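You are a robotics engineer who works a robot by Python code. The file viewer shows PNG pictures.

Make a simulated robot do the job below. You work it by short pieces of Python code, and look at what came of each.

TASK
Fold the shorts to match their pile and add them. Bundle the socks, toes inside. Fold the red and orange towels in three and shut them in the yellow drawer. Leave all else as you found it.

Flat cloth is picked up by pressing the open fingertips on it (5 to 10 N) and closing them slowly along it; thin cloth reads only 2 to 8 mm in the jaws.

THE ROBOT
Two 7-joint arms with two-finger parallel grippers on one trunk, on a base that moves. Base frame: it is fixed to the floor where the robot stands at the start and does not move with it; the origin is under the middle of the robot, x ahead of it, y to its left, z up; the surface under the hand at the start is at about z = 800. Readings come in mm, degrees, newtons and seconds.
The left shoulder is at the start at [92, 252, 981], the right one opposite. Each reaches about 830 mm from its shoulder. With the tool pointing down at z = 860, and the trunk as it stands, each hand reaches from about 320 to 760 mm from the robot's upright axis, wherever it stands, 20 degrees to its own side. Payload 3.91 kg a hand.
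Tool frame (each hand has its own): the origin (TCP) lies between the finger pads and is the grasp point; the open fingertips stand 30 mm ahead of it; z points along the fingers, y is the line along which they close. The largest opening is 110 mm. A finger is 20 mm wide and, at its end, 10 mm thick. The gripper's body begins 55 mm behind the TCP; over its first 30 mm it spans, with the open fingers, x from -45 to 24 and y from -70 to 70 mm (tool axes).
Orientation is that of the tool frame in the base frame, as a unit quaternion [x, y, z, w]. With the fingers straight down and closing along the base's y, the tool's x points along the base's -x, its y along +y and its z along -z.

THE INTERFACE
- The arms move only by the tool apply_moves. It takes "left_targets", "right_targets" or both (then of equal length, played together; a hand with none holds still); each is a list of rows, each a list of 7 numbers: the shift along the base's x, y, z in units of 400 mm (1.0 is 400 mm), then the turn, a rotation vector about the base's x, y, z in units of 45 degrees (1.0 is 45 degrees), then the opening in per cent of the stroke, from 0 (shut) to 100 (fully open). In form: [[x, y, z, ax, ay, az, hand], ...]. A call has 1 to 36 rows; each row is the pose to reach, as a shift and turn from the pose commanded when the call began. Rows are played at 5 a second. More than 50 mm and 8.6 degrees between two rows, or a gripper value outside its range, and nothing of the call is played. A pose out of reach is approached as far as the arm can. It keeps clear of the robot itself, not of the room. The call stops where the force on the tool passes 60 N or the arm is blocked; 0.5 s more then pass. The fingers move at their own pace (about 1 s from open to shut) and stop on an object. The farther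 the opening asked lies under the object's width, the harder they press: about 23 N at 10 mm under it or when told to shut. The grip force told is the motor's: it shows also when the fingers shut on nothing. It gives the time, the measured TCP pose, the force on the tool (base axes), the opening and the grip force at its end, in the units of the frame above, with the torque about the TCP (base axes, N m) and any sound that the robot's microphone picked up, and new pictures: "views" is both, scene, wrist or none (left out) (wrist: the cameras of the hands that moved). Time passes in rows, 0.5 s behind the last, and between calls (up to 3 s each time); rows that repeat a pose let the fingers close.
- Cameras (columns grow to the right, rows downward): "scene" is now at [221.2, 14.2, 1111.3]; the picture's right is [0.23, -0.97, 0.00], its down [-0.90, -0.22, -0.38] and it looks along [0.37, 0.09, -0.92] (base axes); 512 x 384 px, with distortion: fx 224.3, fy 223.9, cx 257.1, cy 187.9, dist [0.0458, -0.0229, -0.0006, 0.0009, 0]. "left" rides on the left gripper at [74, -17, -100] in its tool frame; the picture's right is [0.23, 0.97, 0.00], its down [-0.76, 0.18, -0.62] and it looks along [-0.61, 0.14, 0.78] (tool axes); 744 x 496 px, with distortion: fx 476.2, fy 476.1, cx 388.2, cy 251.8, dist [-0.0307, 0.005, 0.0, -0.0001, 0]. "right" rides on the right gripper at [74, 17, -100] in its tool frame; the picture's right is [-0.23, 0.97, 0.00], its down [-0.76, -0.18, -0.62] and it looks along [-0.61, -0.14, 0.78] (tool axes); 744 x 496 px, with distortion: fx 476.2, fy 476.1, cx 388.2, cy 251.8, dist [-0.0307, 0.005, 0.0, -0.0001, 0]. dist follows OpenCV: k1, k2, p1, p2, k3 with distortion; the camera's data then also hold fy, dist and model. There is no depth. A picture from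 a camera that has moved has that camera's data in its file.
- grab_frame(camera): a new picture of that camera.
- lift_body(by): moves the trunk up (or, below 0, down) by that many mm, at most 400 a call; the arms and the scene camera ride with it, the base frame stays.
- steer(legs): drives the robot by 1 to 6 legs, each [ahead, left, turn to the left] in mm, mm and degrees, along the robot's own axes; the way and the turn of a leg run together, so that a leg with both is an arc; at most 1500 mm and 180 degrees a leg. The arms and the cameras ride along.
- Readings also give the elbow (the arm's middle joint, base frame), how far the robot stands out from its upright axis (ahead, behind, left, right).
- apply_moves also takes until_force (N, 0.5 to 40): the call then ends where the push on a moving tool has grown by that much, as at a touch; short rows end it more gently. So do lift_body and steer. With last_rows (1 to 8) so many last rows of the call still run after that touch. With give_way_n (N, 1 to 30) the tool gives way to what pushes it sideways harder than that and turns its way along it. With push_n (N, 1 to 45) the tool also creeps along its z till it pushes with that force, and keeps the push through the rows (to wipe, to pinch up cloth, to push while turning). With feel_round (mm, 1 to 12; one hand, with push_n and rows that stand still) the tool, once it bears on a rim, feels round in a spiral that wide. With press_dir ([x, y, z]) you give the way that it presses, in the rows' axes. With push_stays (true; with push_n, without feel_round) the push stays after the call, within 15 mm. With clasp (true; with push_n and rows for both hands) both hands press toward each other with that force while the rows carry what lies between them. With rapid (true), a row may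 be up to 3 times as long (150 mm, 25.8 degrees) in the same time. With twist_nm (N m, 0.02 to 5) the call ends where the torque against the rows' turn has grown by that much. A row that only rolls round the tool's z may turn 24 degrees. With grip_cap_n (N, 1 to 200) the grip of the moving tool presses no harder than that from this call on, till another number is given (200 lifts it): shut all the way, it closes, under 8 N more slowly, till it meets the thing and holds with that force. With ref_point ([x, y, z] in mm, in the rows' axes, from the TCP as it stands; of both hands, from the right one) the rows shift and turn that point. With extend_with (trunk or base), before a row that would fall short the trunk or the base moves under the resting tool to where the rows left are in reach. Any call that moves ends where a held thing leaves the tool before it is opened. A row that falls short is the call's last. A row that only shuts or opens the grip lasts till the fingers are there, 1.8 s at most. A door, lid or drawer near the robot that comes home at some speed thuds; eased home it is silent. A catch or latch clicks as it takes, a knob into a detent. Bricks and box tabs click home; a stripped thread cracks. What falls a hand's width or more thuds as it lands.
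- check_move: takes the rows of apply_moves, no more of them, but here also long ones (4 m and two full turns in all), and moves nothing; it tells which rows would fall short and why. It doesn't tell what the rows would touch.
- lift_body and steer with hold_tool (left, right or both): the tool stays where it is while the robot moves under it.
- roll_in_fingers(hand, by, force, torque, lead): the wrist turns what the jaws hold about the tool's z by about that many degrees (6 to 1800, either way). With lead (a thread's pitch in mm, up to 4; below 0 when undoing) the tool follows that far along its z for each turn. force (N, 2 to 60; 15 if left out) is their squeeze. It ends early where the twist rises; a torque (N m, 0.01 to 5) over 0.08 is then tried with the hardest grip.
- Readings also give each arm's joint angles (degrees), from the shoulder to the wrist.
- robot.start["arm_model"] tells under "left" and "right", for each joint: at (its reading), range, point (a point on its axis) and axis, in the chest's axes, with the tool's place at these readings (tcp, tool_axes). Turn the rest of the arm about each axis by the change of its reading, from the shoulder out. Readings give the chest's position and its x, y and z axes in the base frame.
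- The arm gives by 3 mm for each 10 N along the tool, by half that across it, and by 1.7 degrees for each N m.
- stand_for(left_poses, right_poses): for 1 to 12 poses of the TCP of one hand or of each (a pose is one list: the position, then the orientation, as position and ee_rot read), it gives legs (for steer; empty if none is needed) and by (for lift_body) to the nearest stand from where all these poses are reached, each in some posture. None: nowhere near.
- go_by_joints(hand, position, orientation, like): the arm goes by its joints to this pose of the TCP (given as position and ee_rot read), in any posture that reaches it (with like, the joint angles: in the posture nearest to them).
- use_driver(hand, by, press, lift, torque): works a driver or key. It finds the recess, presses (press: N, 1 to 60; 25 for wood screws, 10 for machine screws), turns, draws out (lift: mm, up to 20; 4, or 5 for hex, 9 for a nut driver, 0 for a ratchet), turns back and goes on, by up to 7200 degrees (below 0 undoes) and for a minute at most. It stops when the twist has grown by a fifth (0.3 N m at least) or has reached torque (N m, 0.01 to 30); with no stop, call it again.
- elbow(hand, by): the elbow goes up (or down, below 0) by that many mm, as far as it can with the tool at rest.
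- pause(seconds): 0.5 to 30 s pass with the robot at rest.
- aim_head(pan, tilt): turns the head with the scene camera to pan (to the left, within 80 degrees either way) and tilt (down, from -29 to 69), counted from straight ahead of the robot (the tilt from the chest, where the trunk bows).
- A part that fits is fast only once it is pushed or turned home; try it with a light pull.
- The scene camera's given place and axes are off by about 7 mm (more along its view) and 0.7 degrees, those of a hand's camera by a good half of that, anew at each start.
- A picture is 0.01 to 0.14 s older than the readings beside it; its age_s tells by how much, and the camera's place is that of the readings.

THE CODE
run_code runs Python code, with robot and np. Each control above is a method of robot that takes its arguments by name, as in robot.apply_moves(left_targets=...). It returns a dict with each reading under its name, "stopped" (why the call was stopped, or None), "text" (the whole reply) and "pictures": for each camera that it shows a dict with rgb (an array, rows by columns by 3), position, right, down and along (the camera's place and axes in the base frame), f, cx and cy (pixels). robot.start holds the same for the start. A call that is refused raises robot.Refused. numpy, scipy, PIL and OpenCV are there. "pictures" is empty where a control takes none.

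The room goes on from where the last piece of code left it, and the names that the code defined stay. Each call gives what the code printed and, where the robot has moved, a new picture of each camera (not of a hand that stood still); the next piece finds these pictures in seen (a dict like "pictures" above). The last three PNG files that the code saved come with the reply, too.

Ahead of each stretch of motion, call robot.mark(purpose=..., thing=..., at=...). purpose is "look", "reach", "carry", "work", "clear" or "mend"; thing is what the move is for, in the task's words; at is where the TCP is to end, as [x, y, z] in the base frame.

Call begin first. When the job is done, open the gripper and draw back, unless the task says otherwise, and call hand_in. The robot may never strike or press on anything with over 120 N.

Request:
begin()

```text
The code runs in /workdir/runs/start0.
time_s: 0.0
left_position: [516.2, 313.7, 929.3]
left_ee_rot: [-0.003, 1.0, -0.001, 0.002]
left_ft_force: [0.0, 0.0, 0.0]
left_wrist_torque: [0.0, 0.0, 0.0]
left_grip_width: 110.0
left_grasp_force: 0.0
left_joint angles: [149.8, 56.2, -96.6, 101.9, 105.1, -99.4, 46.7]
left_elbow: [286.0, 511.9, 1060.0]
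right_position: [534.8, -164.5, 929.7]
right_ee_rot: [0.003, 1.0, 0.001, 0.002]
right_ft_force: [0.0, 0.0, 0.0]
right_wrist_torque: [0.0, 0.0, 0.0]
right_grip_width: 110.0
right_grasp_force: 0.1
right_joint angles: [145.3, 35.2, -91.6, 96.3, 106.1, -97.1, 62.3]
right_elbow: [366.0, -419.0, 1071.9]
trunk travel left (down, up): [-240.0, 275.0]
robot x, y, heading: [-0.3, 1.9, 0.2]
stands out: [580.0, 320.0, 580.0, 480.0]
chest position: [75.7, -0.0, 993.2]
chest axes: [[0.8012, 0.0, -0.5984], [0.0, 1.0, 0.0], [0.5984, 0.0, 0.8012]]
head pan, tilt: [13.5, 67.6]
at 0 s; pictures: scene, right, left
```

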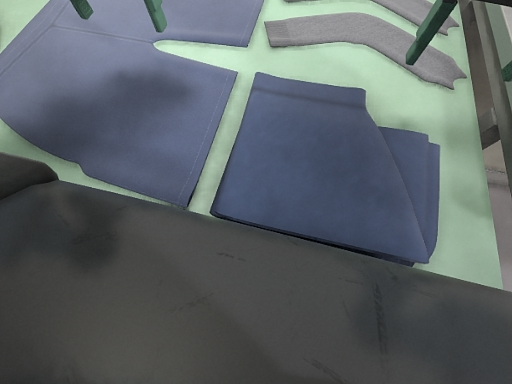

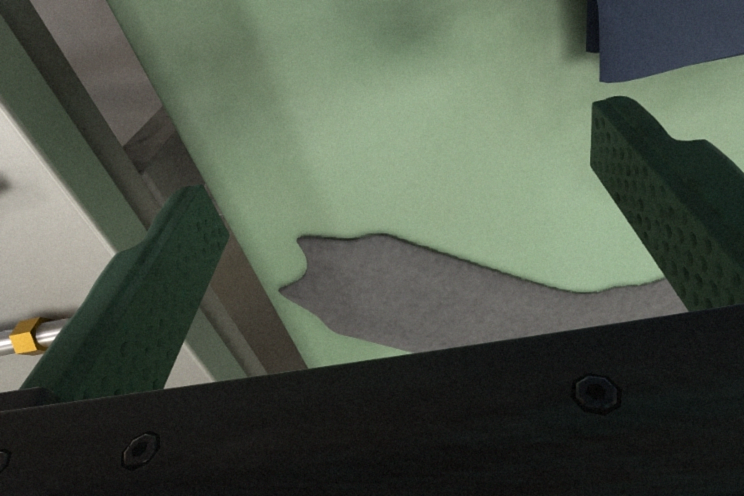

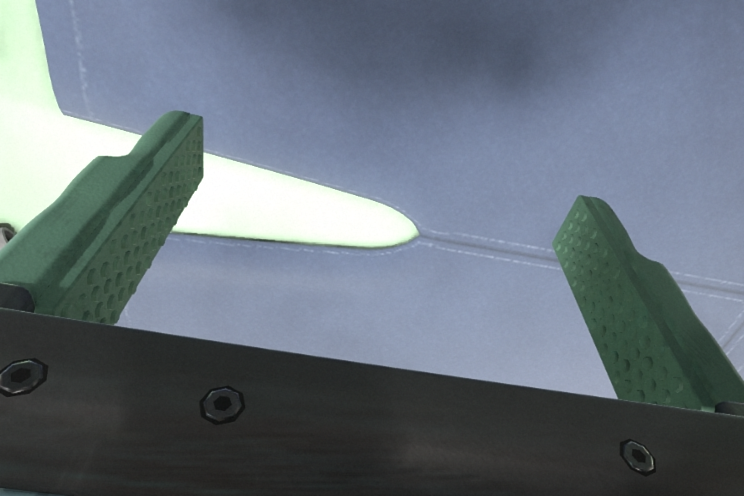

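```python
from PIL import Image
import json
print(robot.start.keys())
print({k:v for k,v in robot.start.items() if k not in ('pictures','text')})
print(robot.start['pictures']['scene'].keys())
def save(p,name,scale=1):
    im=Image.fromarray(p['rgb'])
    if scale!=1: im=im.resize((int(im.width*scale),int(im.height*scale)),Image.LANCZOS)
    im.save(name)
robot.mark(purpose="look",thing="table, towels and drawer",at=[516,314,929])
P={}
r=robot.aim_head(pan=0,tilt=30); P['a']=r['pictures']['scene']; save(P['a'],'a.png',2)
r=robot.aim_head(pan=55,tilt=30); P['b']=r['pictures']['scene']; save(P['b'],'b.png',2)
r=robot.aim_head(pan=-55,tilt=30); P['c']=r['pictures']['scene']; save(P['c'],'c.png',2)
print(r['text'])
```

```text
dict_keys(['stopped', 'text', 'time_s', 'left_position', 'left_ee_rot', 'left_ft_force', 'left_wrist_torque', 'left_grip_width', 'left_grasp_force', 'left_joint angles', 'left_elbow', 'right_position', 'right_ee_rot', 'right_ft_force', 'right_wrist_torque', 'right_grip_width', 'right_grasp_force', 'right_joint angles', 'right_elbow', 'trunk travel left (down, up)', 'robot x, y, heading', 'stands out', 'chest position', 'chest axes', 'head pan, tilt', 'pictures', 'arm_model'])
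{'stopped': None, 'time_s': 0.0, 'left_position': [516.2, 313.7, 929.3], 'left_ee_rot': [-0.003, 1.0, -0.001, 0.002], 'left_ft_force': [0.0, 0.0, 0.0], 'left_wrist_torque': [0.0, 0.0, 0.0], 'left_grip_width': 110.0, 'left_grasp_force': 0.0, 'left_joint angles': [149.8, 56.2, -96.6, 101.9, 105.1, -99.4, 46.7], 'left_elbow': [286.0, 511.9, 1060.0], 'right_position': [534.8, -164.5, 929.7], 'right_ee_rot': [0.003, 1.0, 0.001, 0.002], 'right_ft_force': [0.0, 0.0, 0.0], 'right_wrist_torque': [0.0, 0.0, 0.0], 'right_grip_width': 110.0, 'right_grasp_force': 0.1, 'right_joint angles': [145.3, 35.2, -91.6, 96.3, 106.1, -97.1, 62.3], 'right_elbow': [366.0, -419.0, 1071.9], 'trunk travel left (down, up)': [-240.0, 275.0], 'robot x, y, heading': [-0.3, 1.9, 0.2], 'stands out': [580.0, 320.0, 580.0, 480.0], 'chest position': [75.7, -0.0, 993.2], 'chest axes': [[0.8012, 0.0, -0.5984], [0.0, 1.0, 0.0], [0.5984, 0.0, 0.8012]], 'head pan, tilt': [13.5, 67.6], 'arm_model': {'left': {'at': [149.78, 56.21, -96.57, 101.95, 105.09, -99.4, 46.66], 'range': [[-66.0, 170.0], [-23.0, 147.0], [-147.0, 147.0], [2.0, 144.0], [-164.0, 164.0], [-115.0, 115.0], [-172.0, 172.0]], 'point': [[20.0, 182.0, 0.0], [20.0, 252.0, 0.0], [48.0, 335.0, 48.0], [128.6, 512.0, 179.6], [183.8, 462.9, 251.1], [276.9, 314.1, 364.3], [309.9, 314.0, 320.4]], 'axis': [[0.0, -1.0, 0.0], [-0.8641, 0.0, 0.5034], [-0.2799, -0.8311, -0.4805], [0.8105, 0.0637, -0.5823], [-0.4454, 0.7125, -0.5421], [-0.5782, -0.6912, -0.4334], [-0.6017, 0.0024, 0.7987]], 'slides': [False, False, False, False, False, False, False], 'tcp': [391.2, 313.6, 212.5], 'tool_axes': [[-0.7987, -0.0068, -0.6016], [-0.004, 1.0, -0.006], [0.6017, -0.0024, -0.7987]]}, 'right': {'at': [145.33, 35.2, -91.63, 96.32, 106.07, -97.13, 62.26], 'range': [[-66.0, 170.0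], [-23.0, 147.0], [-147.0, 147.0], [2.0, 144.0], [-164.0, 164.0], [-115.0, 115.0], [-172.0, 172.0]], 'point': [[20.0, -182.0, 0.0], [20.0, -252.0, 0.0], [66.4, -309.5, 67.1], [185.2, -419.3, 237.4], [229.5, -347.8, 296.4], [291.7, -164.9, 376.0], [324.7, -164.8, 332.0]], 'axis': [[0.0, -1.0, 0.0], [0.8225, 0.0, -0.5688], [0.4648, -0.5764, 0.6721], [-0.8129, 0.0232, 0.582], [0.2977, 0.8753, 0.381], [0.7061, -0.4705, 0.5293], [0.6006, 0.0019, -0.7995]], 'slides': [False, False, False, False, False, False, False], 'tcp': [405.8, -164.5, 224.1], 'tool_axes': [[-0.7995, 0.0058, -0.6006], [0.0035, 1.0, 0.005], [0.6006, 0.0019, -0.7995]]}}}
dict_keys(['position', 'right', 'down', 'along', 'f', 'cx', 'cy', 'fy', 'dist', 'model', 'age_s', 'rgb'])
time_s: 5.4
left_position: [516.2, 313.7, 929.3]
left_ee_rot: [-0.003, 1.0, -0.001, 0.002]
left_ft_force: [-0.2, 0.0, 0.1]
left_wrist_torque: [0.01, -0.03, 0.0]
left_grip_width: 110.0
left_grasp_force: 0.0
left_joint angles: [149.8, 56.2, -96.6, 101.9, 105.1, -99.4, 46.7]
left_elbow: [286.0, 511.9, 1060.0]
right_position: [534.8, -164.5, 929.7]
right_ee_rot: [0.003, 1.0, 0.001, 0.002]
right_ft_force: [0.1, 0.1, 0.0]
right_wrist_torque: [-0.01, 0.01, 0.0]
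right_grip_width: 110.0
right_grasp_force: 0.1
right_joint angles: [145.3, 35.2, -91.6, 96.3, 106.1, -97.1, 62.3]
right_elbow: [366.0, -419.0, 1071.9]
trunk travel left (down, up): [-240.0, 275.0]
robot x, y, heading: [-0.3, 1.9, 0.2]
stands out: [580.0, 320.0, 580.0, 480.0]
chest position: [75.7, -0.0, 993.2]
chest axes: [[0.8012, 0.0, -0.5984], [0.0, 1.0, 0.0], [0.5984, 0.0, 0.8012]]
head pan, tilt: [-55.0, 30.0]
at 5 s; pictures: scene, a.png, b.png, c.png
```

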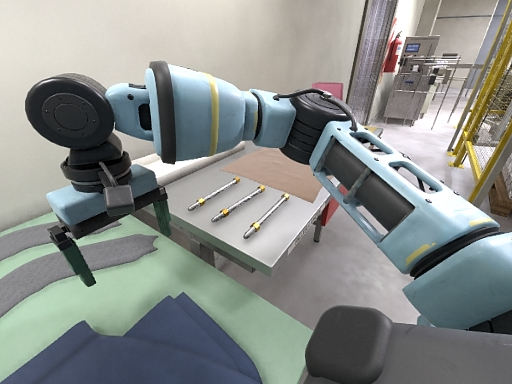

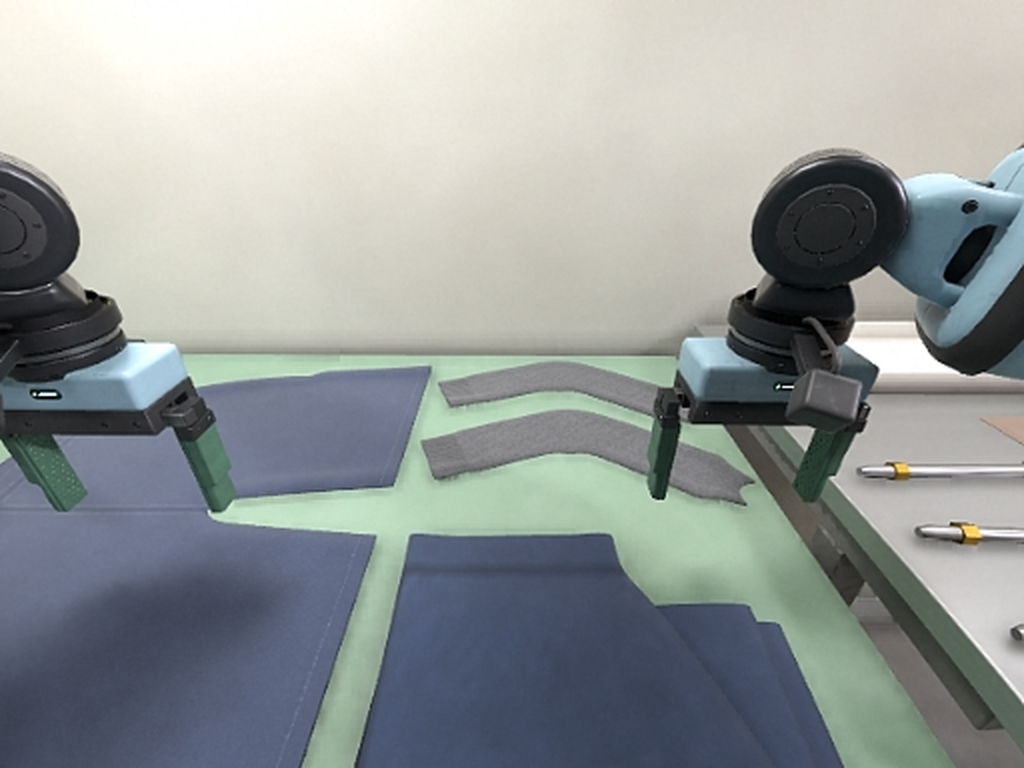

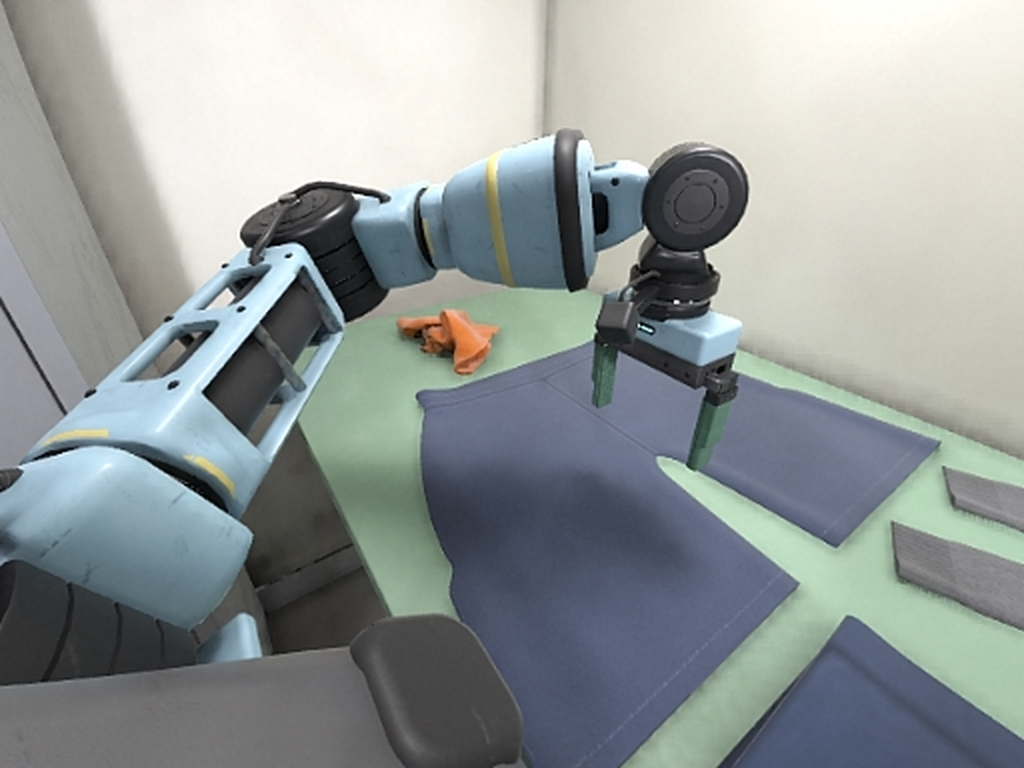

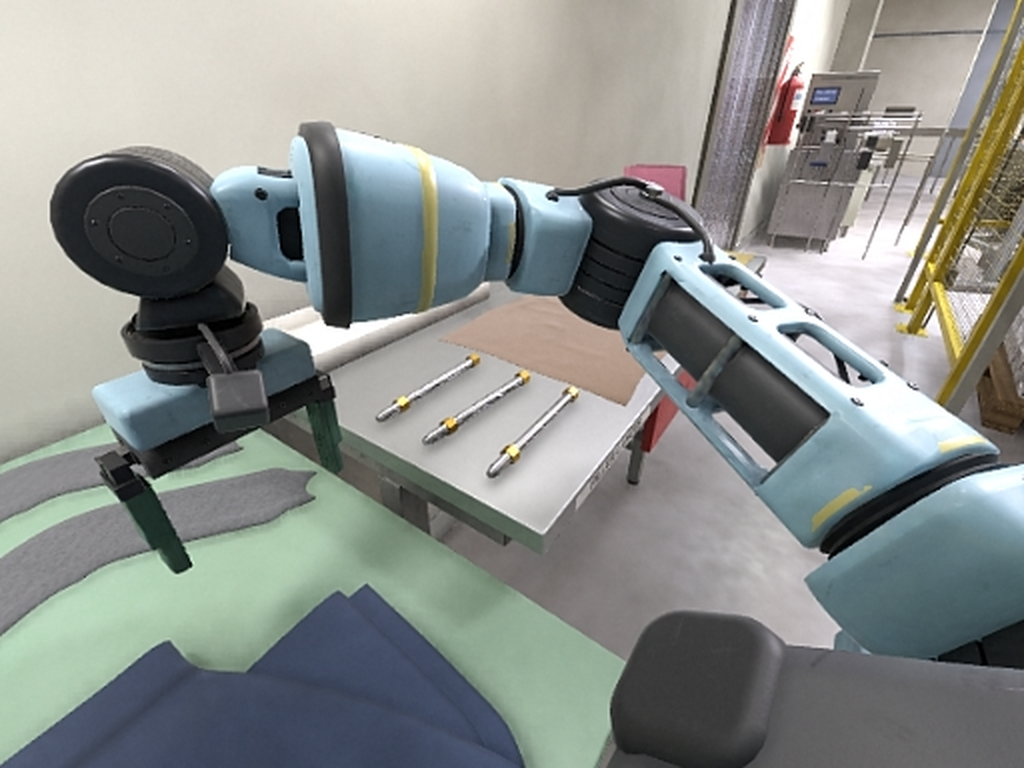

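```python
for k in 'abc':
    print(k,{q:P[k][q] for q in ('position','right','down','along')})
r=robot.aim_head(pan=80,tilt=10); P['d']=r['pictures']['scene']; save(P['d'],'a.png',2)
r=robot.aim_head(pan=80,tilt=50); P['e']=r['pictures']['scene']; save(P['e'],'b.png',2)
r=robot.aim_head(pan=20,tilt=50); P['f']=r['pictures']['scene']; save(P['f'],'c.png',2)
for k in 'def':
    print(k,{q:P[k][q] for q in ('position','right','down','along')})
```

```text
a {'position': array([2.6000e+02, 1.0000e-01, 1.1652e+03]), 'right': array([ 9.e-04, -1.e+00,  0.e+00]), 'down': array([-4.991e-01, -4.000e-04, -8.666e-01]), 'along': array([ 8.666e-01,  8.000e-04, -4.991e-01])}
b {'position': array([ 218.3,   80. , 1165.2]), 'right': array([ 0.8197, -0.5728,  0.    ]), 'down': array([-0.286 , -0.4093, -0.8664]), 'along': array([ 0.4963,  0.7102, -0.4993])}
c {'position': array([ 218.4,  -79.8, 1165.1]), 'right': array([-0.8189, -0.574 ,  0.    ]), 'down': array([-0.287 ,  0.4095, -0.866 ]), 'along': array([ 0.4971, -0.7091, -0.5001])}
d {'position': array([ 180.2,   99.4, 1200.2]), 'right': array([ 0.9844, -0.176 ,  0.    ]), 'down': array([-0.0304, -0.17  , -0.985 ]), 'along': array([ 0.1733,  0.9696, -0.1727])}
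e {'position': array([ 176.7,   81. , 1133.4]), 'right': array([ 0.9848, -0.1737,  0.    ]), 'down': array([-0.1331, -0.7546, -0.6425]), 'along': array([ 0.1116,  0.6328, -0.7663])}
f {'position': array([ 239.6,   28.2, 1133.4]), 'right': array([ 0.3427, -0.9394,  0.    ]), 'down': array([-0.7201, -0.2627, -0.6422]), 'along': array([ 0.6033,  0.2201, -0.7665])}
at 11 s; pictures: scene, a.png, b.png, c.png
```

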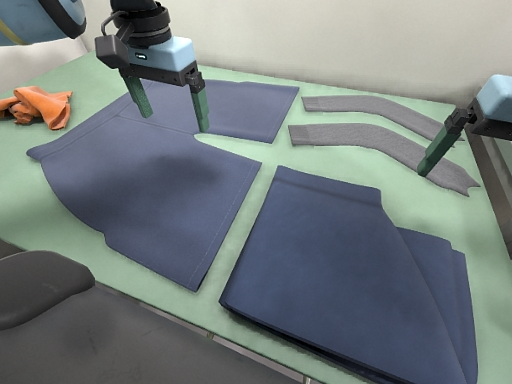

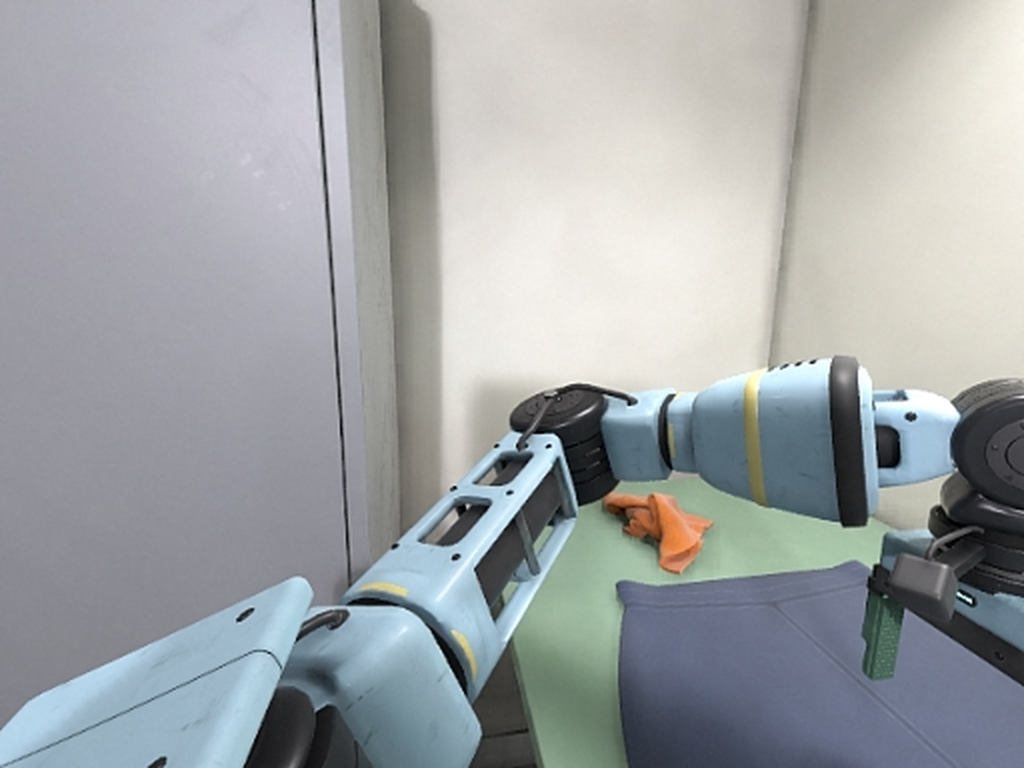

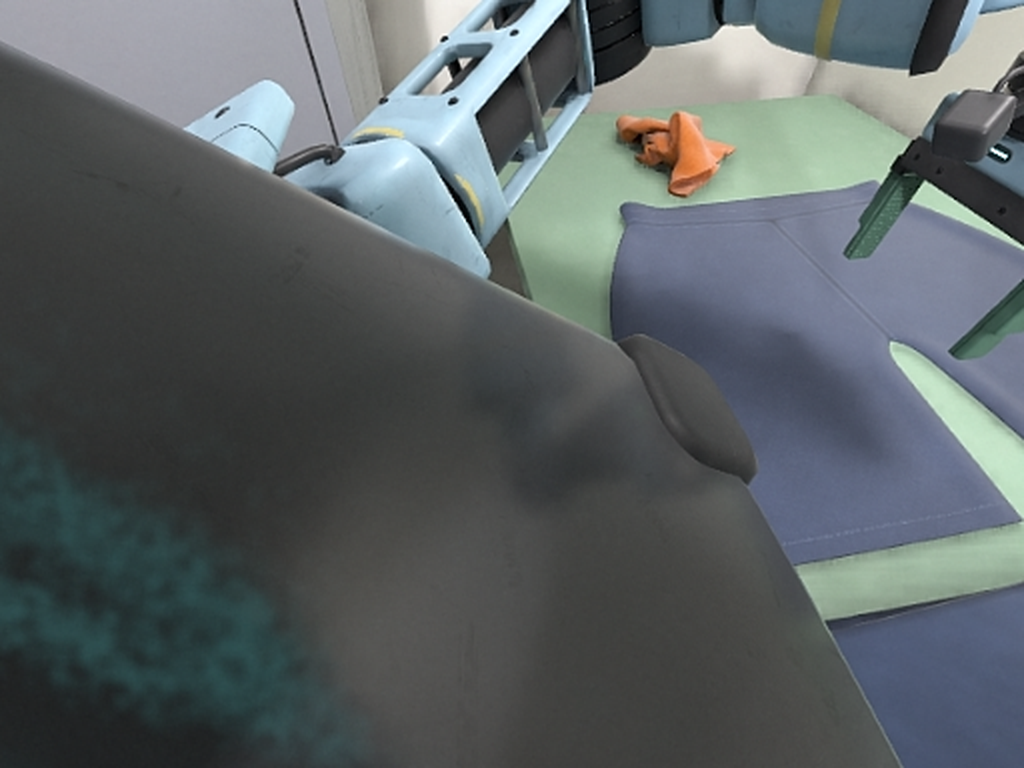

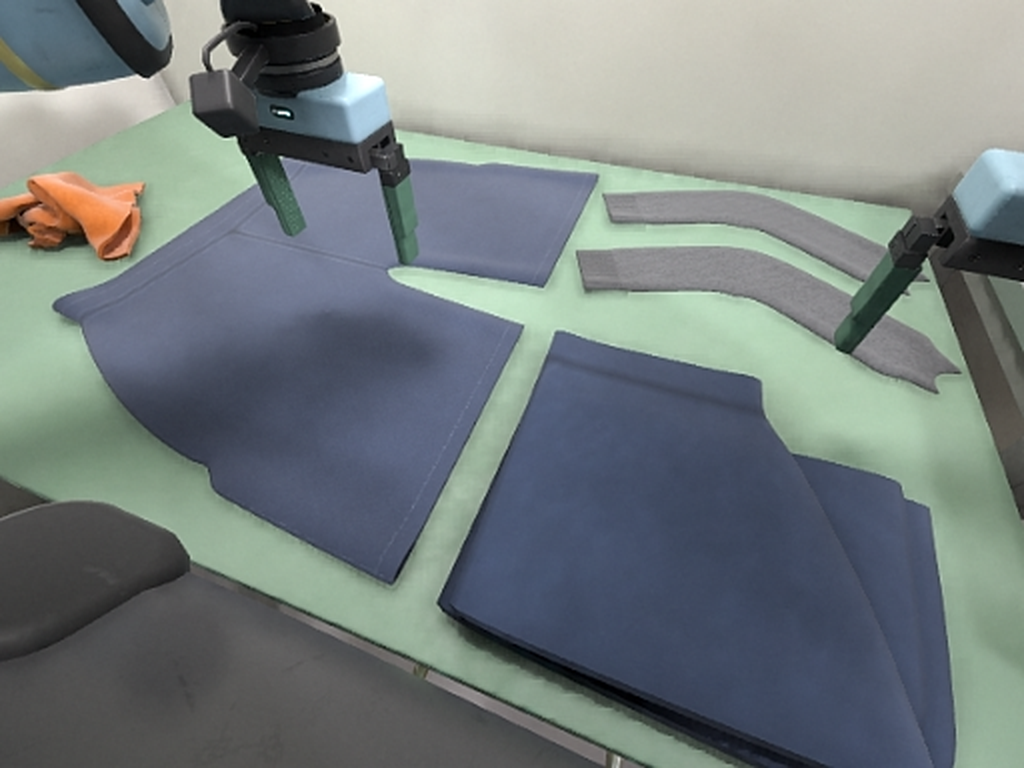

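```python
import cv2
def camK(p):
    return np.array([[p['f'],0,p['cx']],[0,p.get('fy',p['f']),p['cy']],[0,0,1.]]), np.array(p['dist'],float)
def camR(p): return np.array([p['right'],p['down'],p['along']],float)
def proj(p,X):
    X=np.atleast_2d(np.array(X,float)); c=(X-np.array(p['position']))@camR(p).T
    K,d=camK(p); z=c[:,2]; x=c[:,0]/z; y=c[:,1]/z; r2=x*x+y*y
    rad=1+d[0]*r2+d[1]*r2**2+d[4]*r2**3
    xd=x*rad+2*d[2]*x*y+d[3]*(r2+2*x*x); yd=y*rad+d[2]*(r2+2*y*y)+2*d[3]*x*y
    uv=np.stack([K[0,0]*xd+K[0,2],K[1,1]*yd+K[1,2]],1)
    uv[(z<=1)|(r2>2.6)]=-1e4
    return uv
def ray(p,u,v):
    K,d=camK(p); q=cv2.undistortPointsIter(np.array([[[u,v]]],float),K,d,None,None,(3,50,1e-9))[0,0]
    w=camR(p).T@np.array([q[0],q[1],1.]); return w/np.linalg.norm(w)
def hit(p,u,v,z=800):
    w=ray(p,u,v); o=np.array(p['position'],float); return o+w*(z-o[2])/w[2]
def tri(obs):
    A=np.zeros((3,3));b=np.zeros(3)
    for p,u,v in obs:
        w=ray(p,u,v);M=np.eye(3)-np.outer(w,w);A+=M;b+=M@np.array(p['position'],float)
    X=np.linalg.solve(A,b); return X,[np.round(proj(p,X)[0]-[u,v],1).tolist() for p,u,v in obs]
def ortho(p,x0,x1,y0,y1,z=800,s=1.0,grid=50,name=None):
    # image: up = +x, left = +y
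    H=int((x1-x0)*s);W=int((y1-y0)*s)
    xs=x1-(np.arange(H)+.5)/s; ys=y1-(np.arange(W)+.5)/s
    Y,X=np.meshgrid(ys,xs)
    uv=proj(p,np.stack([X.ravel(),Y.ravel(),np.full(X.size,z)],1)).astype(np.float32)
    im=cv2.remap(p['rgb'],uv[:,0].reshape(H,W),uv[:,1].reshape(H,W),cv2.INTER_CUBIC)
    im=np.ascontiguousarray(im)
    if grid:
        ov=im.copy()
        for x in range(int(np.ceil(x0/grid)*grid),int(x1)+1,grid):
            r=int((x1-x)*s); cv2.line(ov,(0,r),(W,r),(255,255,0),1)
        for y in range(int(np.ceil(y0/grid)*grid),int(y1)+1,grid):
            c=int((y1-y)*s); cv2.line(ov,(c,0),(c,H),(255,255,0),1)
        im=cv2.addWeighted(ov,.3,im,.7,0)
        for x in range(int(np.ceil(x0/grid)*grid),int(x1)+1,grid):
            cv2.putText(im,str(x),(2,int((x1-x)*s)+4),0,.4,(255,0,0),1,cv2.LINE_AA)
        for y in range(int(np.ceil(y0/grid)*grid),int(y1)+1,grid):
            cv2.putText(im,str(y),(int((y1-y)*s)-12,12),0,.4,(255,0,0),1,cv2.LINE_AA)
    if name: Image.fromarray(im).save(name)
    return im
ortho(P['f'],150,950,-400,1100,name='a.png',grid=100)
r=robot.aim_head(pan=-80,tilt=15); P['g']=r['pictures']['scene']; save(P['g'],'b.png',2)
r=robot.aim_head(pan=0,tilt=55); P['h']=r['pictures']['scene']; save(P['h'],'c.png',2)
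```

```text
at 15 s; pictures: scene, a.png, b.png, c.png
```

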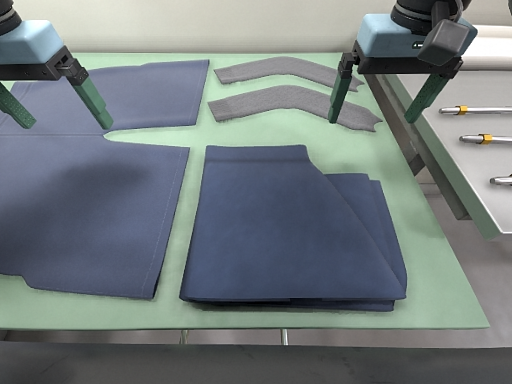

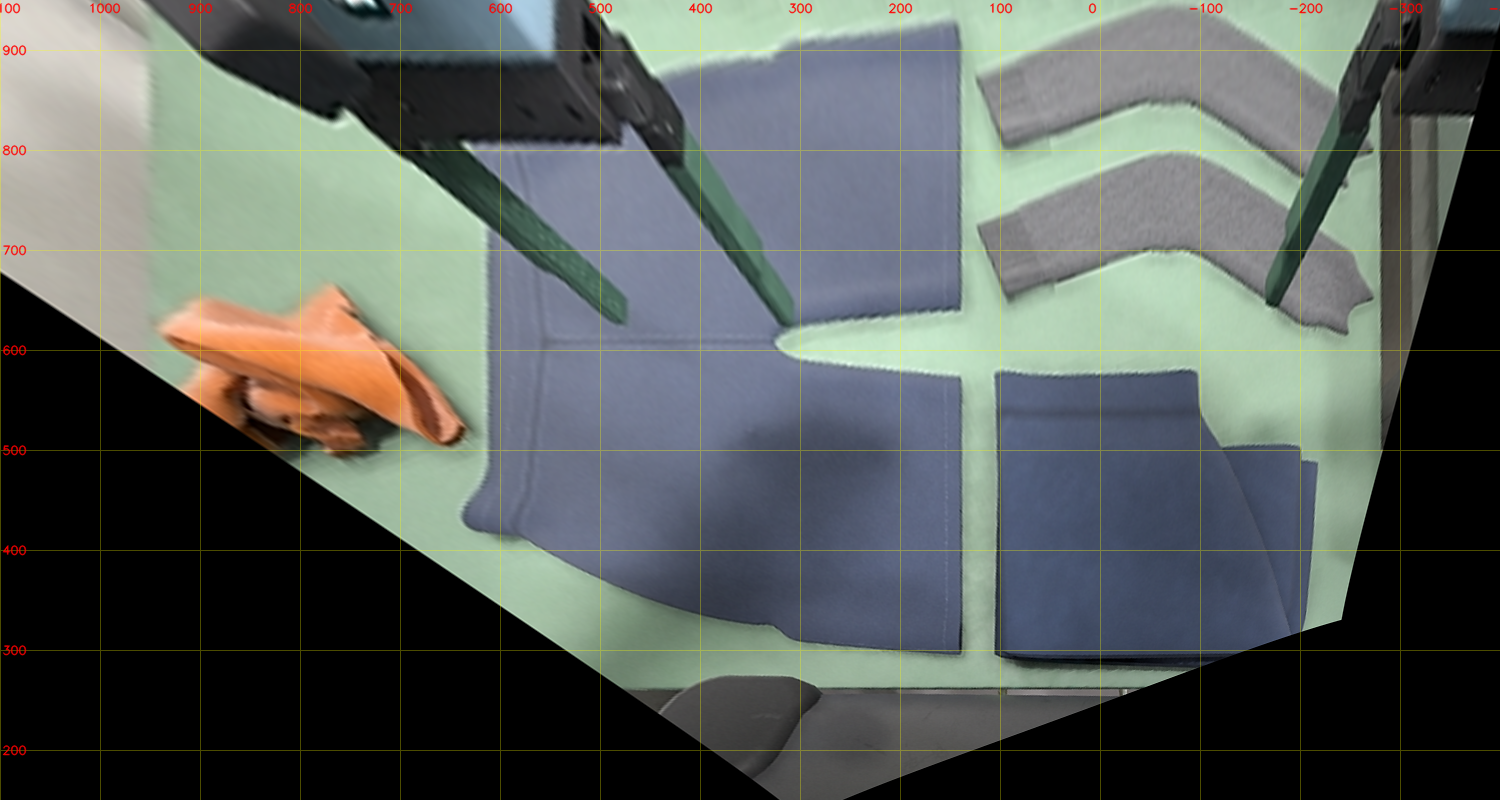

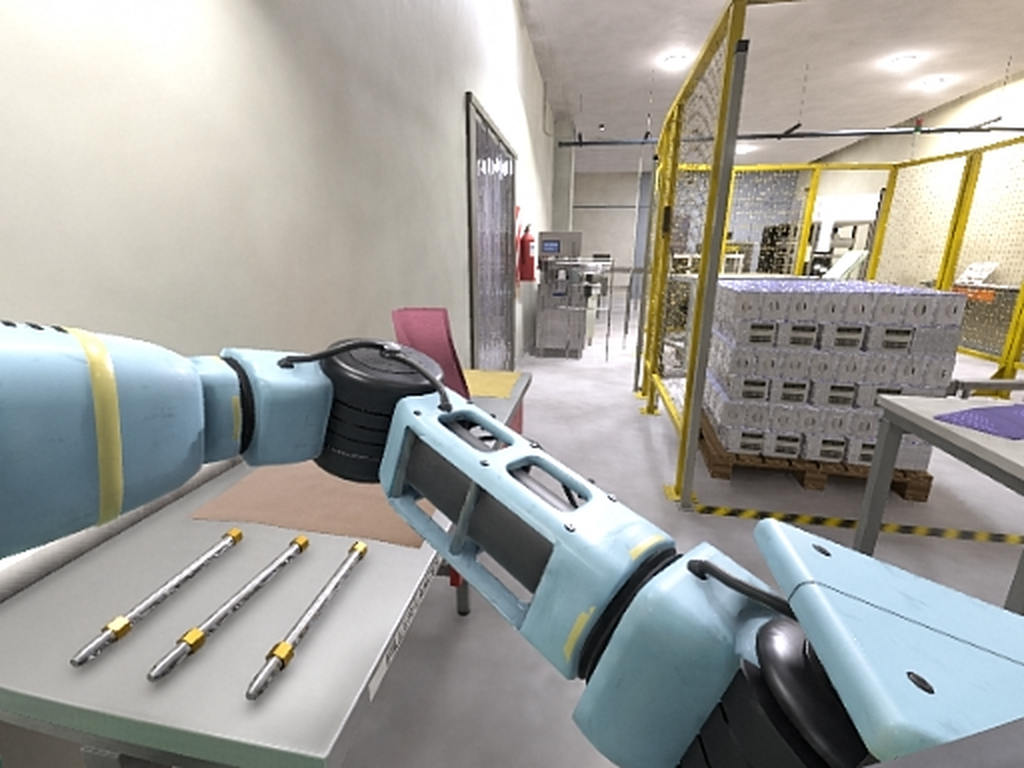

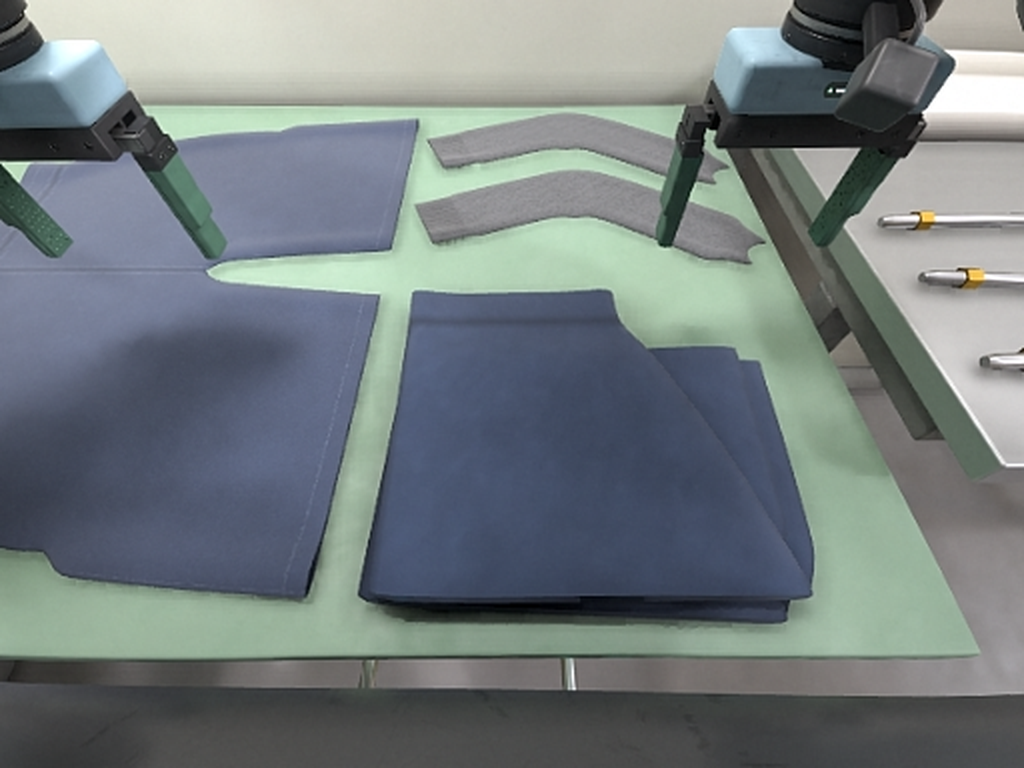

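```python
from scipy.spatial.transform import Rotation as Rot
def ori(yaw=0,pitch=0,roll=0):
    # fingers down, closing along y at yaw 0; yaw about base z; pitch>0: fingers lean toward +x (base); roll>0: fingers lean toward +y
    return Rot.from_euler('x',roll,degrees=True)*Rot.from_euler('y',-pitch,degrees=True)*Rot.from_euler('z',yaw,degrees=True)*Rot.from_quat([0,1,0,0])
def pose(p,R): return [float(v) for v in p]+[float(v) for v in R.as_quat()]
print(ori(0,30).as_matrix().round(2))
for pit in (0,15,30,45):
    tipL=np.array([790,590,800]);tipR=np.array([900,165,800])
    R=ori(0,pit); z=R.apply([0,0,1])
    s=robot.stand_for(left_poses=[pose(tipL-30*z,R)],right_poses=[pose(tipR-30*z,R)])
    print(pit,s['text'] if s else None)
def crop(p,u0,u1,v0,v1,s,name):
    Image.fromarray(p['rgb'][v0:v1,u0:u1]).resize(((u1-u0)*s,(v1-v0)*s),Image.BICUBIC).save(name)
im=P['h']['rgb'].astype(float)
Image.fromarray((255*(im/255)**0.55).astype(np.uint8)[130:330,160:430]).resize((1350,1000),Image.BICUBIC).save('a.png')
im=P['f']['rgb'].astype(float)
Image.fromarray((255*(im/255)**0.55).astype(np.uint8)[150:384,170:500]).resize((1320,936),Image.BICUBIC).save('b.png')
ortho(P['h'],230,1050,-350,450,s=1.4,name='c.png')
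```

```text
[[-0.87  0.    0.5 ]
 [ 0.    1.    0.  ]
 [-0.5   0.   -0.87]]
0 legs: None
by: None
15 legs: [[225.0, 300.0, 0.0]]
by: 200.0
30 legs: [[150.0, 300.0, 0.0], [0.0, 0.0, 15.0]]
by: 100.0
45 legs: [[150.0, 300.0, 0.0]]
by: 0.0
at 15 s; pictures: scene, a.png, b.png, c.png
```

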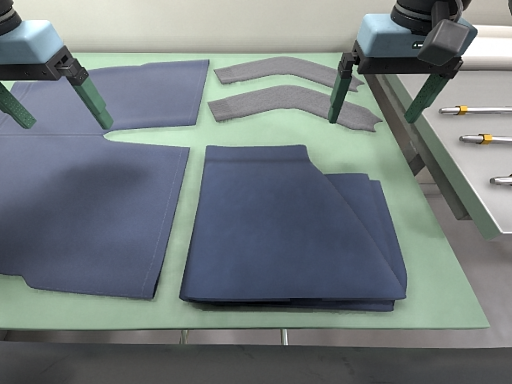

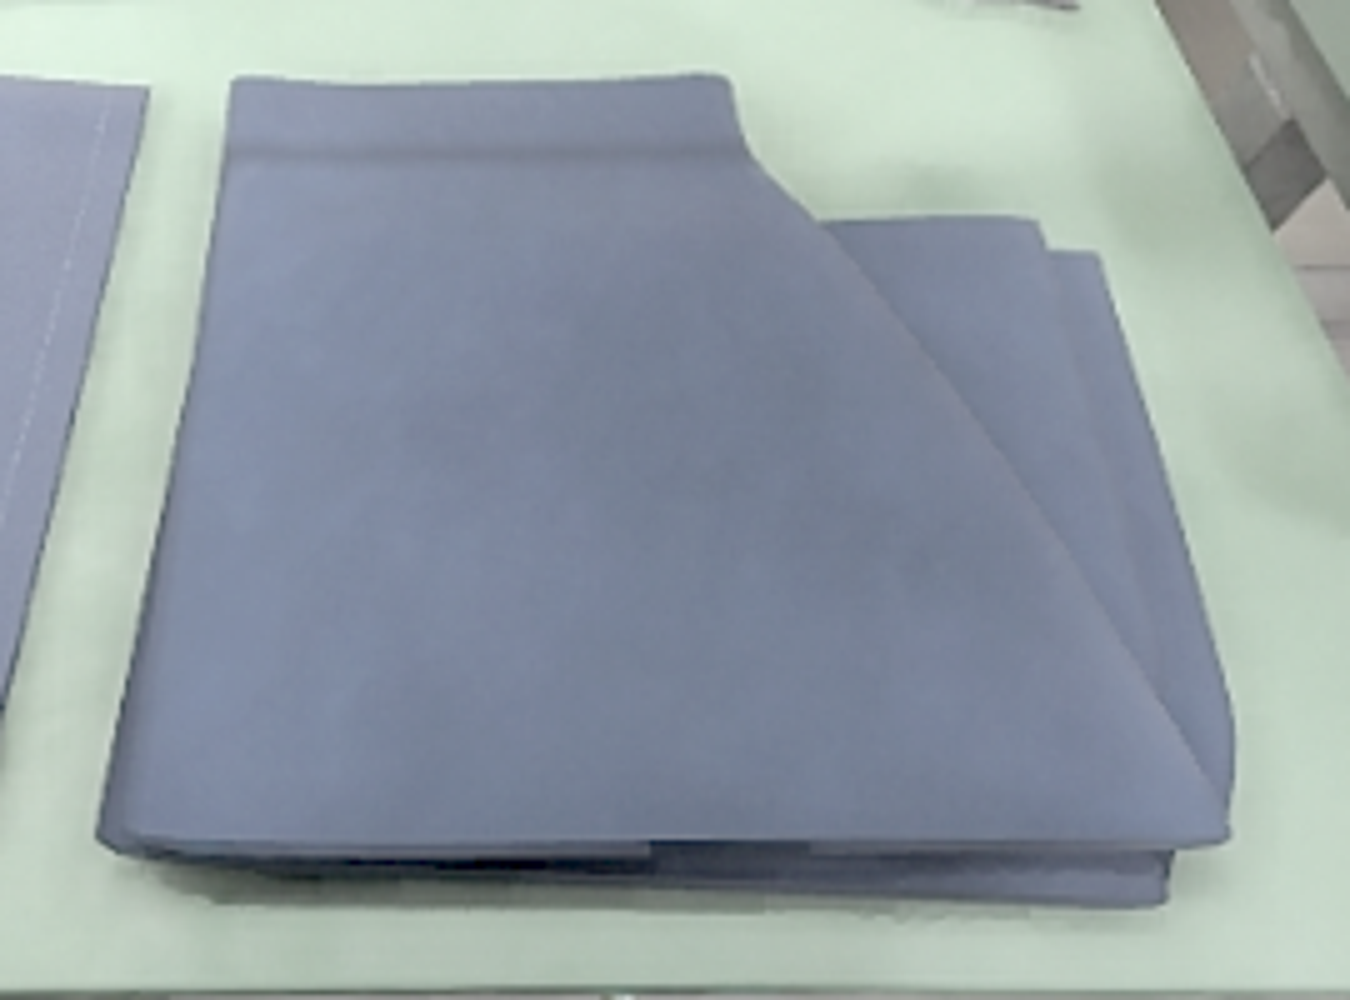

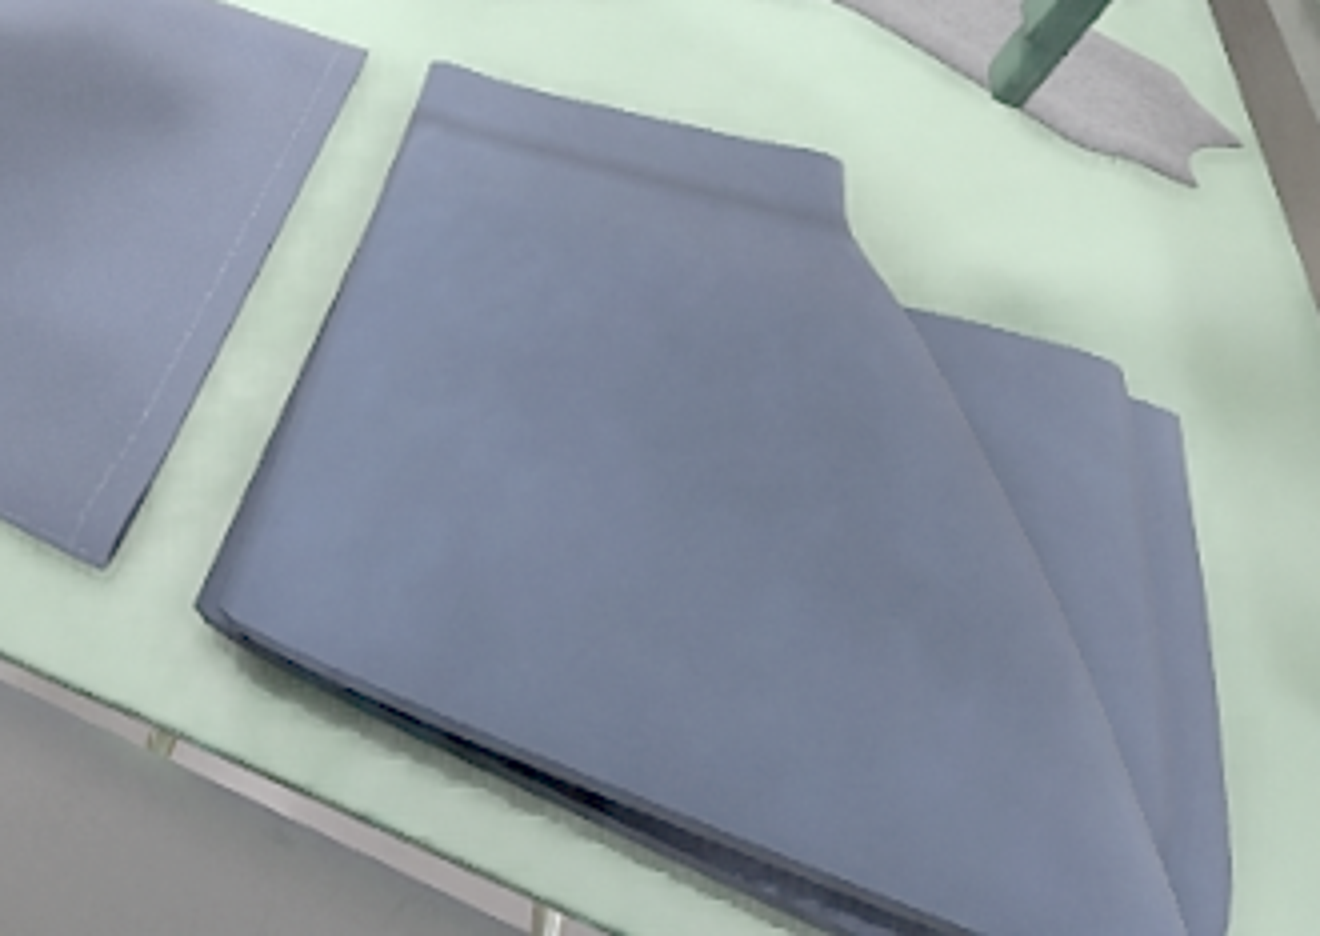

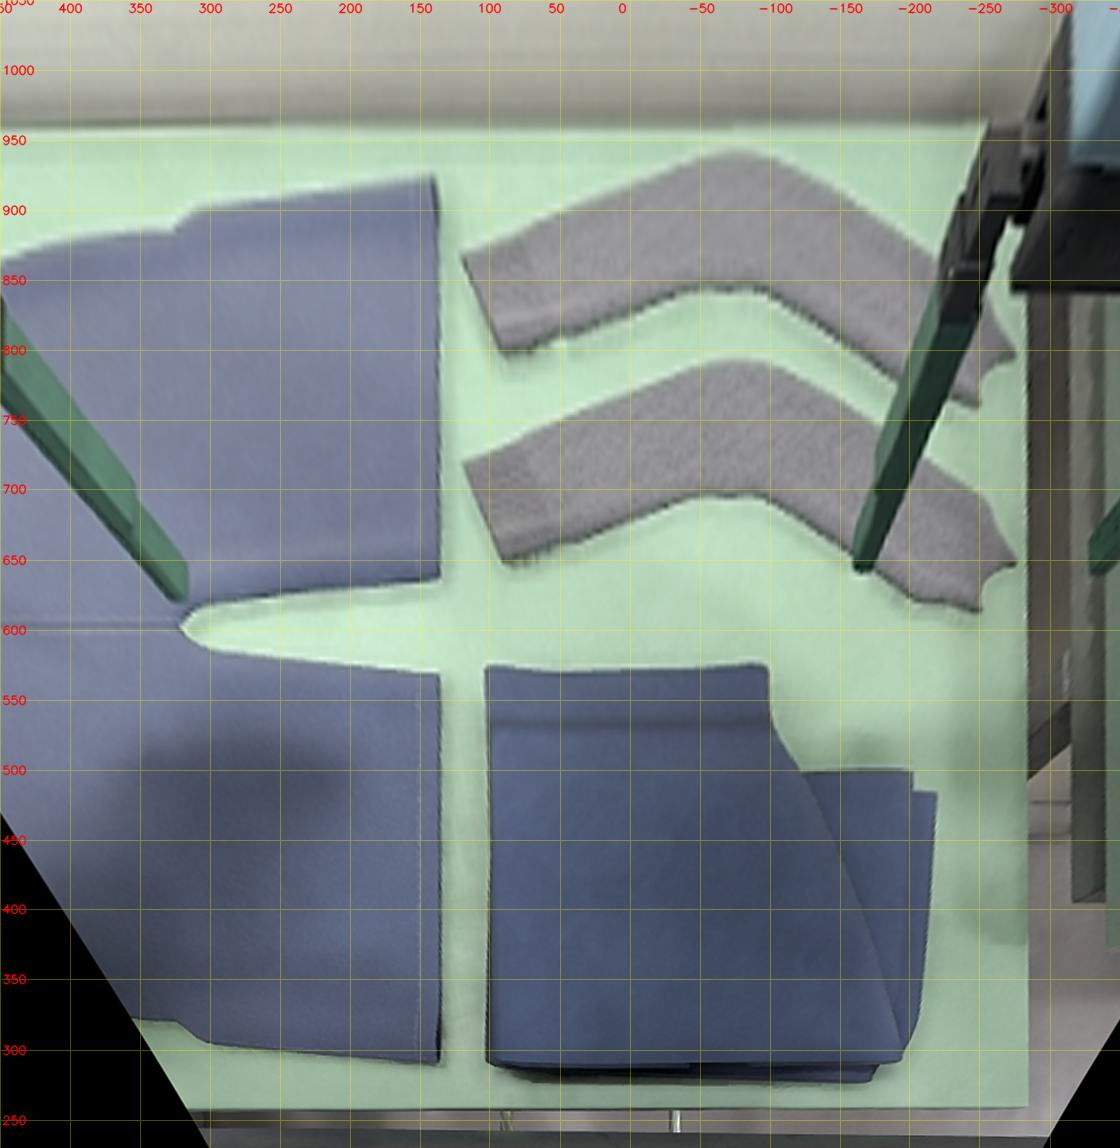

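```python
P['s']=robot.start['pictures']['scene']
print('pile NL corner',tri([(P['h'],160+100/5,130+835/5),(P['f'],170+198/4,150+605/4),(P['s'],210,212)]))
print('pile FL corner',tri([(P['h'],160+232/5,130+78/5),(P['f'],170+432/4,150+63/4),(P['s'],256,72),(P['a'],205,267)]))
print('pile FR corner',tri([(P['h'],160+728/5,130+77/5),(P['f'],170+842/4,150+157/4),(P['s'],365,89),(P['a'],305.5,267.5),(P['c'],85,321)]))
print('hem top',tri([(P['h'],160+1038/5,130+220/5),(P['f'],170+1120/4,150+362/4),(P['s'],428,134),(P['a'],375,302.5),(P['c'],170,295)]))
print('hem low',tri([(P['h'],160+1100/5,130+253/5),(P['f'],170+1179/4,150+416/4),(P['s'],440,145),(P['a'],390,311.5),(P['c'],184,292)]))
print('shorts inner hem',tri([(P['h'],160+150/5,130+88/5),(P['f'],170+367/4,150+51/4),(P['s'],238,72),(P['a'],188,268),(P['b'],399.5,292)]))
print('rod1',tri([(P['h'],184,333),(P['f'],211,334)]))
print('rod2',tri([(P['h'],284,333),(P['f'],307,378)]))
for x in (700,740,780,820,860,900):
  for pit in (0,20,35):
    R=ori(0,pit); z=R.apply([0,0,1])
    s=robot.stand_for(right_poses=[pose(np.array([x,-250,800])-30*z,R)])
    print(x,pit,s['text'].replace('\n',' '))
crop(P['h'],130,330,310,370,6,'a.png')
```

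```text
pile NL corner (array([296.70104027, 105.69375845, 785.63020458]), [[0.2, -1.8], [-0.3, 1.7], [-0.4, 0.0]])
pile FL corner (array([570.36210692, 102.29385132, 803.6063254 ]), [[-0.3, -0.6], [0.1, 0.2], [-0.9, -0.0], [1.0, 0.3]])
pile FR corner (array([556.26386461, -92.53373273, 816.81787436]), [[-0.9, -0.3], [0.5, 2.5], [-0.4, 1.2], [0.4, 1.1], [-3.3, -3.4]])
hem top (array([ 492.60505089, -196.50884012,  808.23292754]), [[-1.0, -0.6], [1.1, 3.0], [-0.9, 1.4], [0.6, 1.4], [-2.8, -3.0]])
hem low (array([ 478.90837434, -215.4472427 ,  805.23371377]), [[-1.0, -0.1], [1.2, 2.4], [-1.1, 1.0], [1.0, 1.8], [-2.6, -3.0]])
shorts inner hem (array([610.32420407, 152.86297203, 759.66684827]), [[-0.3, -1.1], [-0.5, 0.3], [-1.4, 0.2], [1.1, -1.4], [0.2, 2.4]])
rod1 (array([260.55151219, 113.01563586, 713.53895554]), [[-0.3, -3.3], [-0.6, 3.4]])
rod2 (array([261.09392189, -40.86296549, 700.34498354]), [[-1.2, -3.5], [0.4, 4.5]])
700 0 legs: [[150.0, 0.0, 0.0]] by: 0.0
700 20 legs: [[75.0, 0.0, 0.0]] by: 0.0
700 35 legs: [] by: 0.0
740 0 legs: [[150.0, 0.0, 0.0]] by: 0.0
740 20 legs: [[75.0, 0.0, 0.0]] by: 0.0
740 35 legs: [] by: -100.0
780 0 legs: [[75.0, 0.0, 0.0], [0.0, 0.0, 30.0]] by: 0.0
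780 20 legs: [[150.0, 0.0, 0.0]] by: 0.0
780 35 legs: [[75.0, 0.0, 0.0]] by: 0.0
820 0 legs: [[150.0, 0.0, 0.0], [0.0, 0.0, 15.0]] by: 100.0
820 20 legs: [[150.0, 0.0, 0.0]] by: 0.0
820 35 legs: [[150.0, 0.0, 0.0]] by: 0.0
860 0 legs: [[150.0, -225.0, 0.0], [0.0, 0.0, 60.0]] by: 200.0
860 20 legs: [[75.0, 0.0, 0.0], [0.0, 0.0, 30.0]] by: 0.0
860 35 legs: [[150.0, 0.0, 0.0]] by: 0.0
900 0 legs: [[150.0, -300.0, 0.0], [0.0, 0.0, 60.0]] by: 100.0
900 20 legs: [[150.0, -225.0, 0.0], [0.0, 0.0, 30.0]] by: 100.0
900 35 legs: [[75.0, 0.0, 0.0], [0.0, 0.0, 30.0]] by: 0.0
at 15 s; pictures: scene, a.png
```

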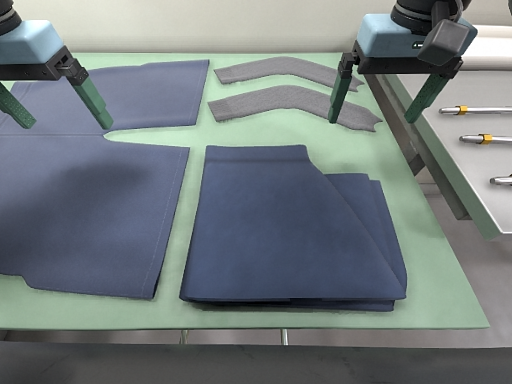

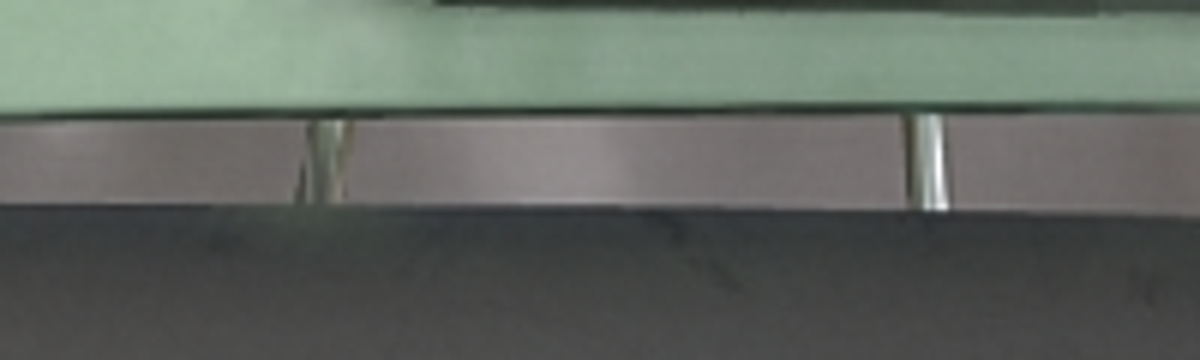

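```python
def az(p,u,v):
    w=ray(p,u,v); return np.round(np.degrees(np.arctan2(w[1],w[0])),2)
crop(P['d'],100,260,0,330,3,'a.png')
crop(P['b'],0,160,0,330,3,'b.png')
crop(P['e'],80,280,0,160,5,'c.png')
for v,us in ((20,(157.5,170,190)),(150,(164.5,176,195)),(280,(174,185,200))):
    print('d',v,[az(P['d'],u,v) for u in us])
print('corner',az(P['d'],404,10),az(P['d'],385,180),az(P['b'],273,10),az(P['b'],272,60))
```

```text
d 20 [np.float64(101.25), np.float64(98.78), np.float64(94.67)]
d 150 [np.float64(101.88), np.float64(99.39), np.float64(95.08)]
d 280 [np.float64(101.72), np.float64(99.08), np.float64(95.31)]
corner 50.17 50.29 51.91 51.8
at 15 s; pictures: a.png, b.png, c.png
```

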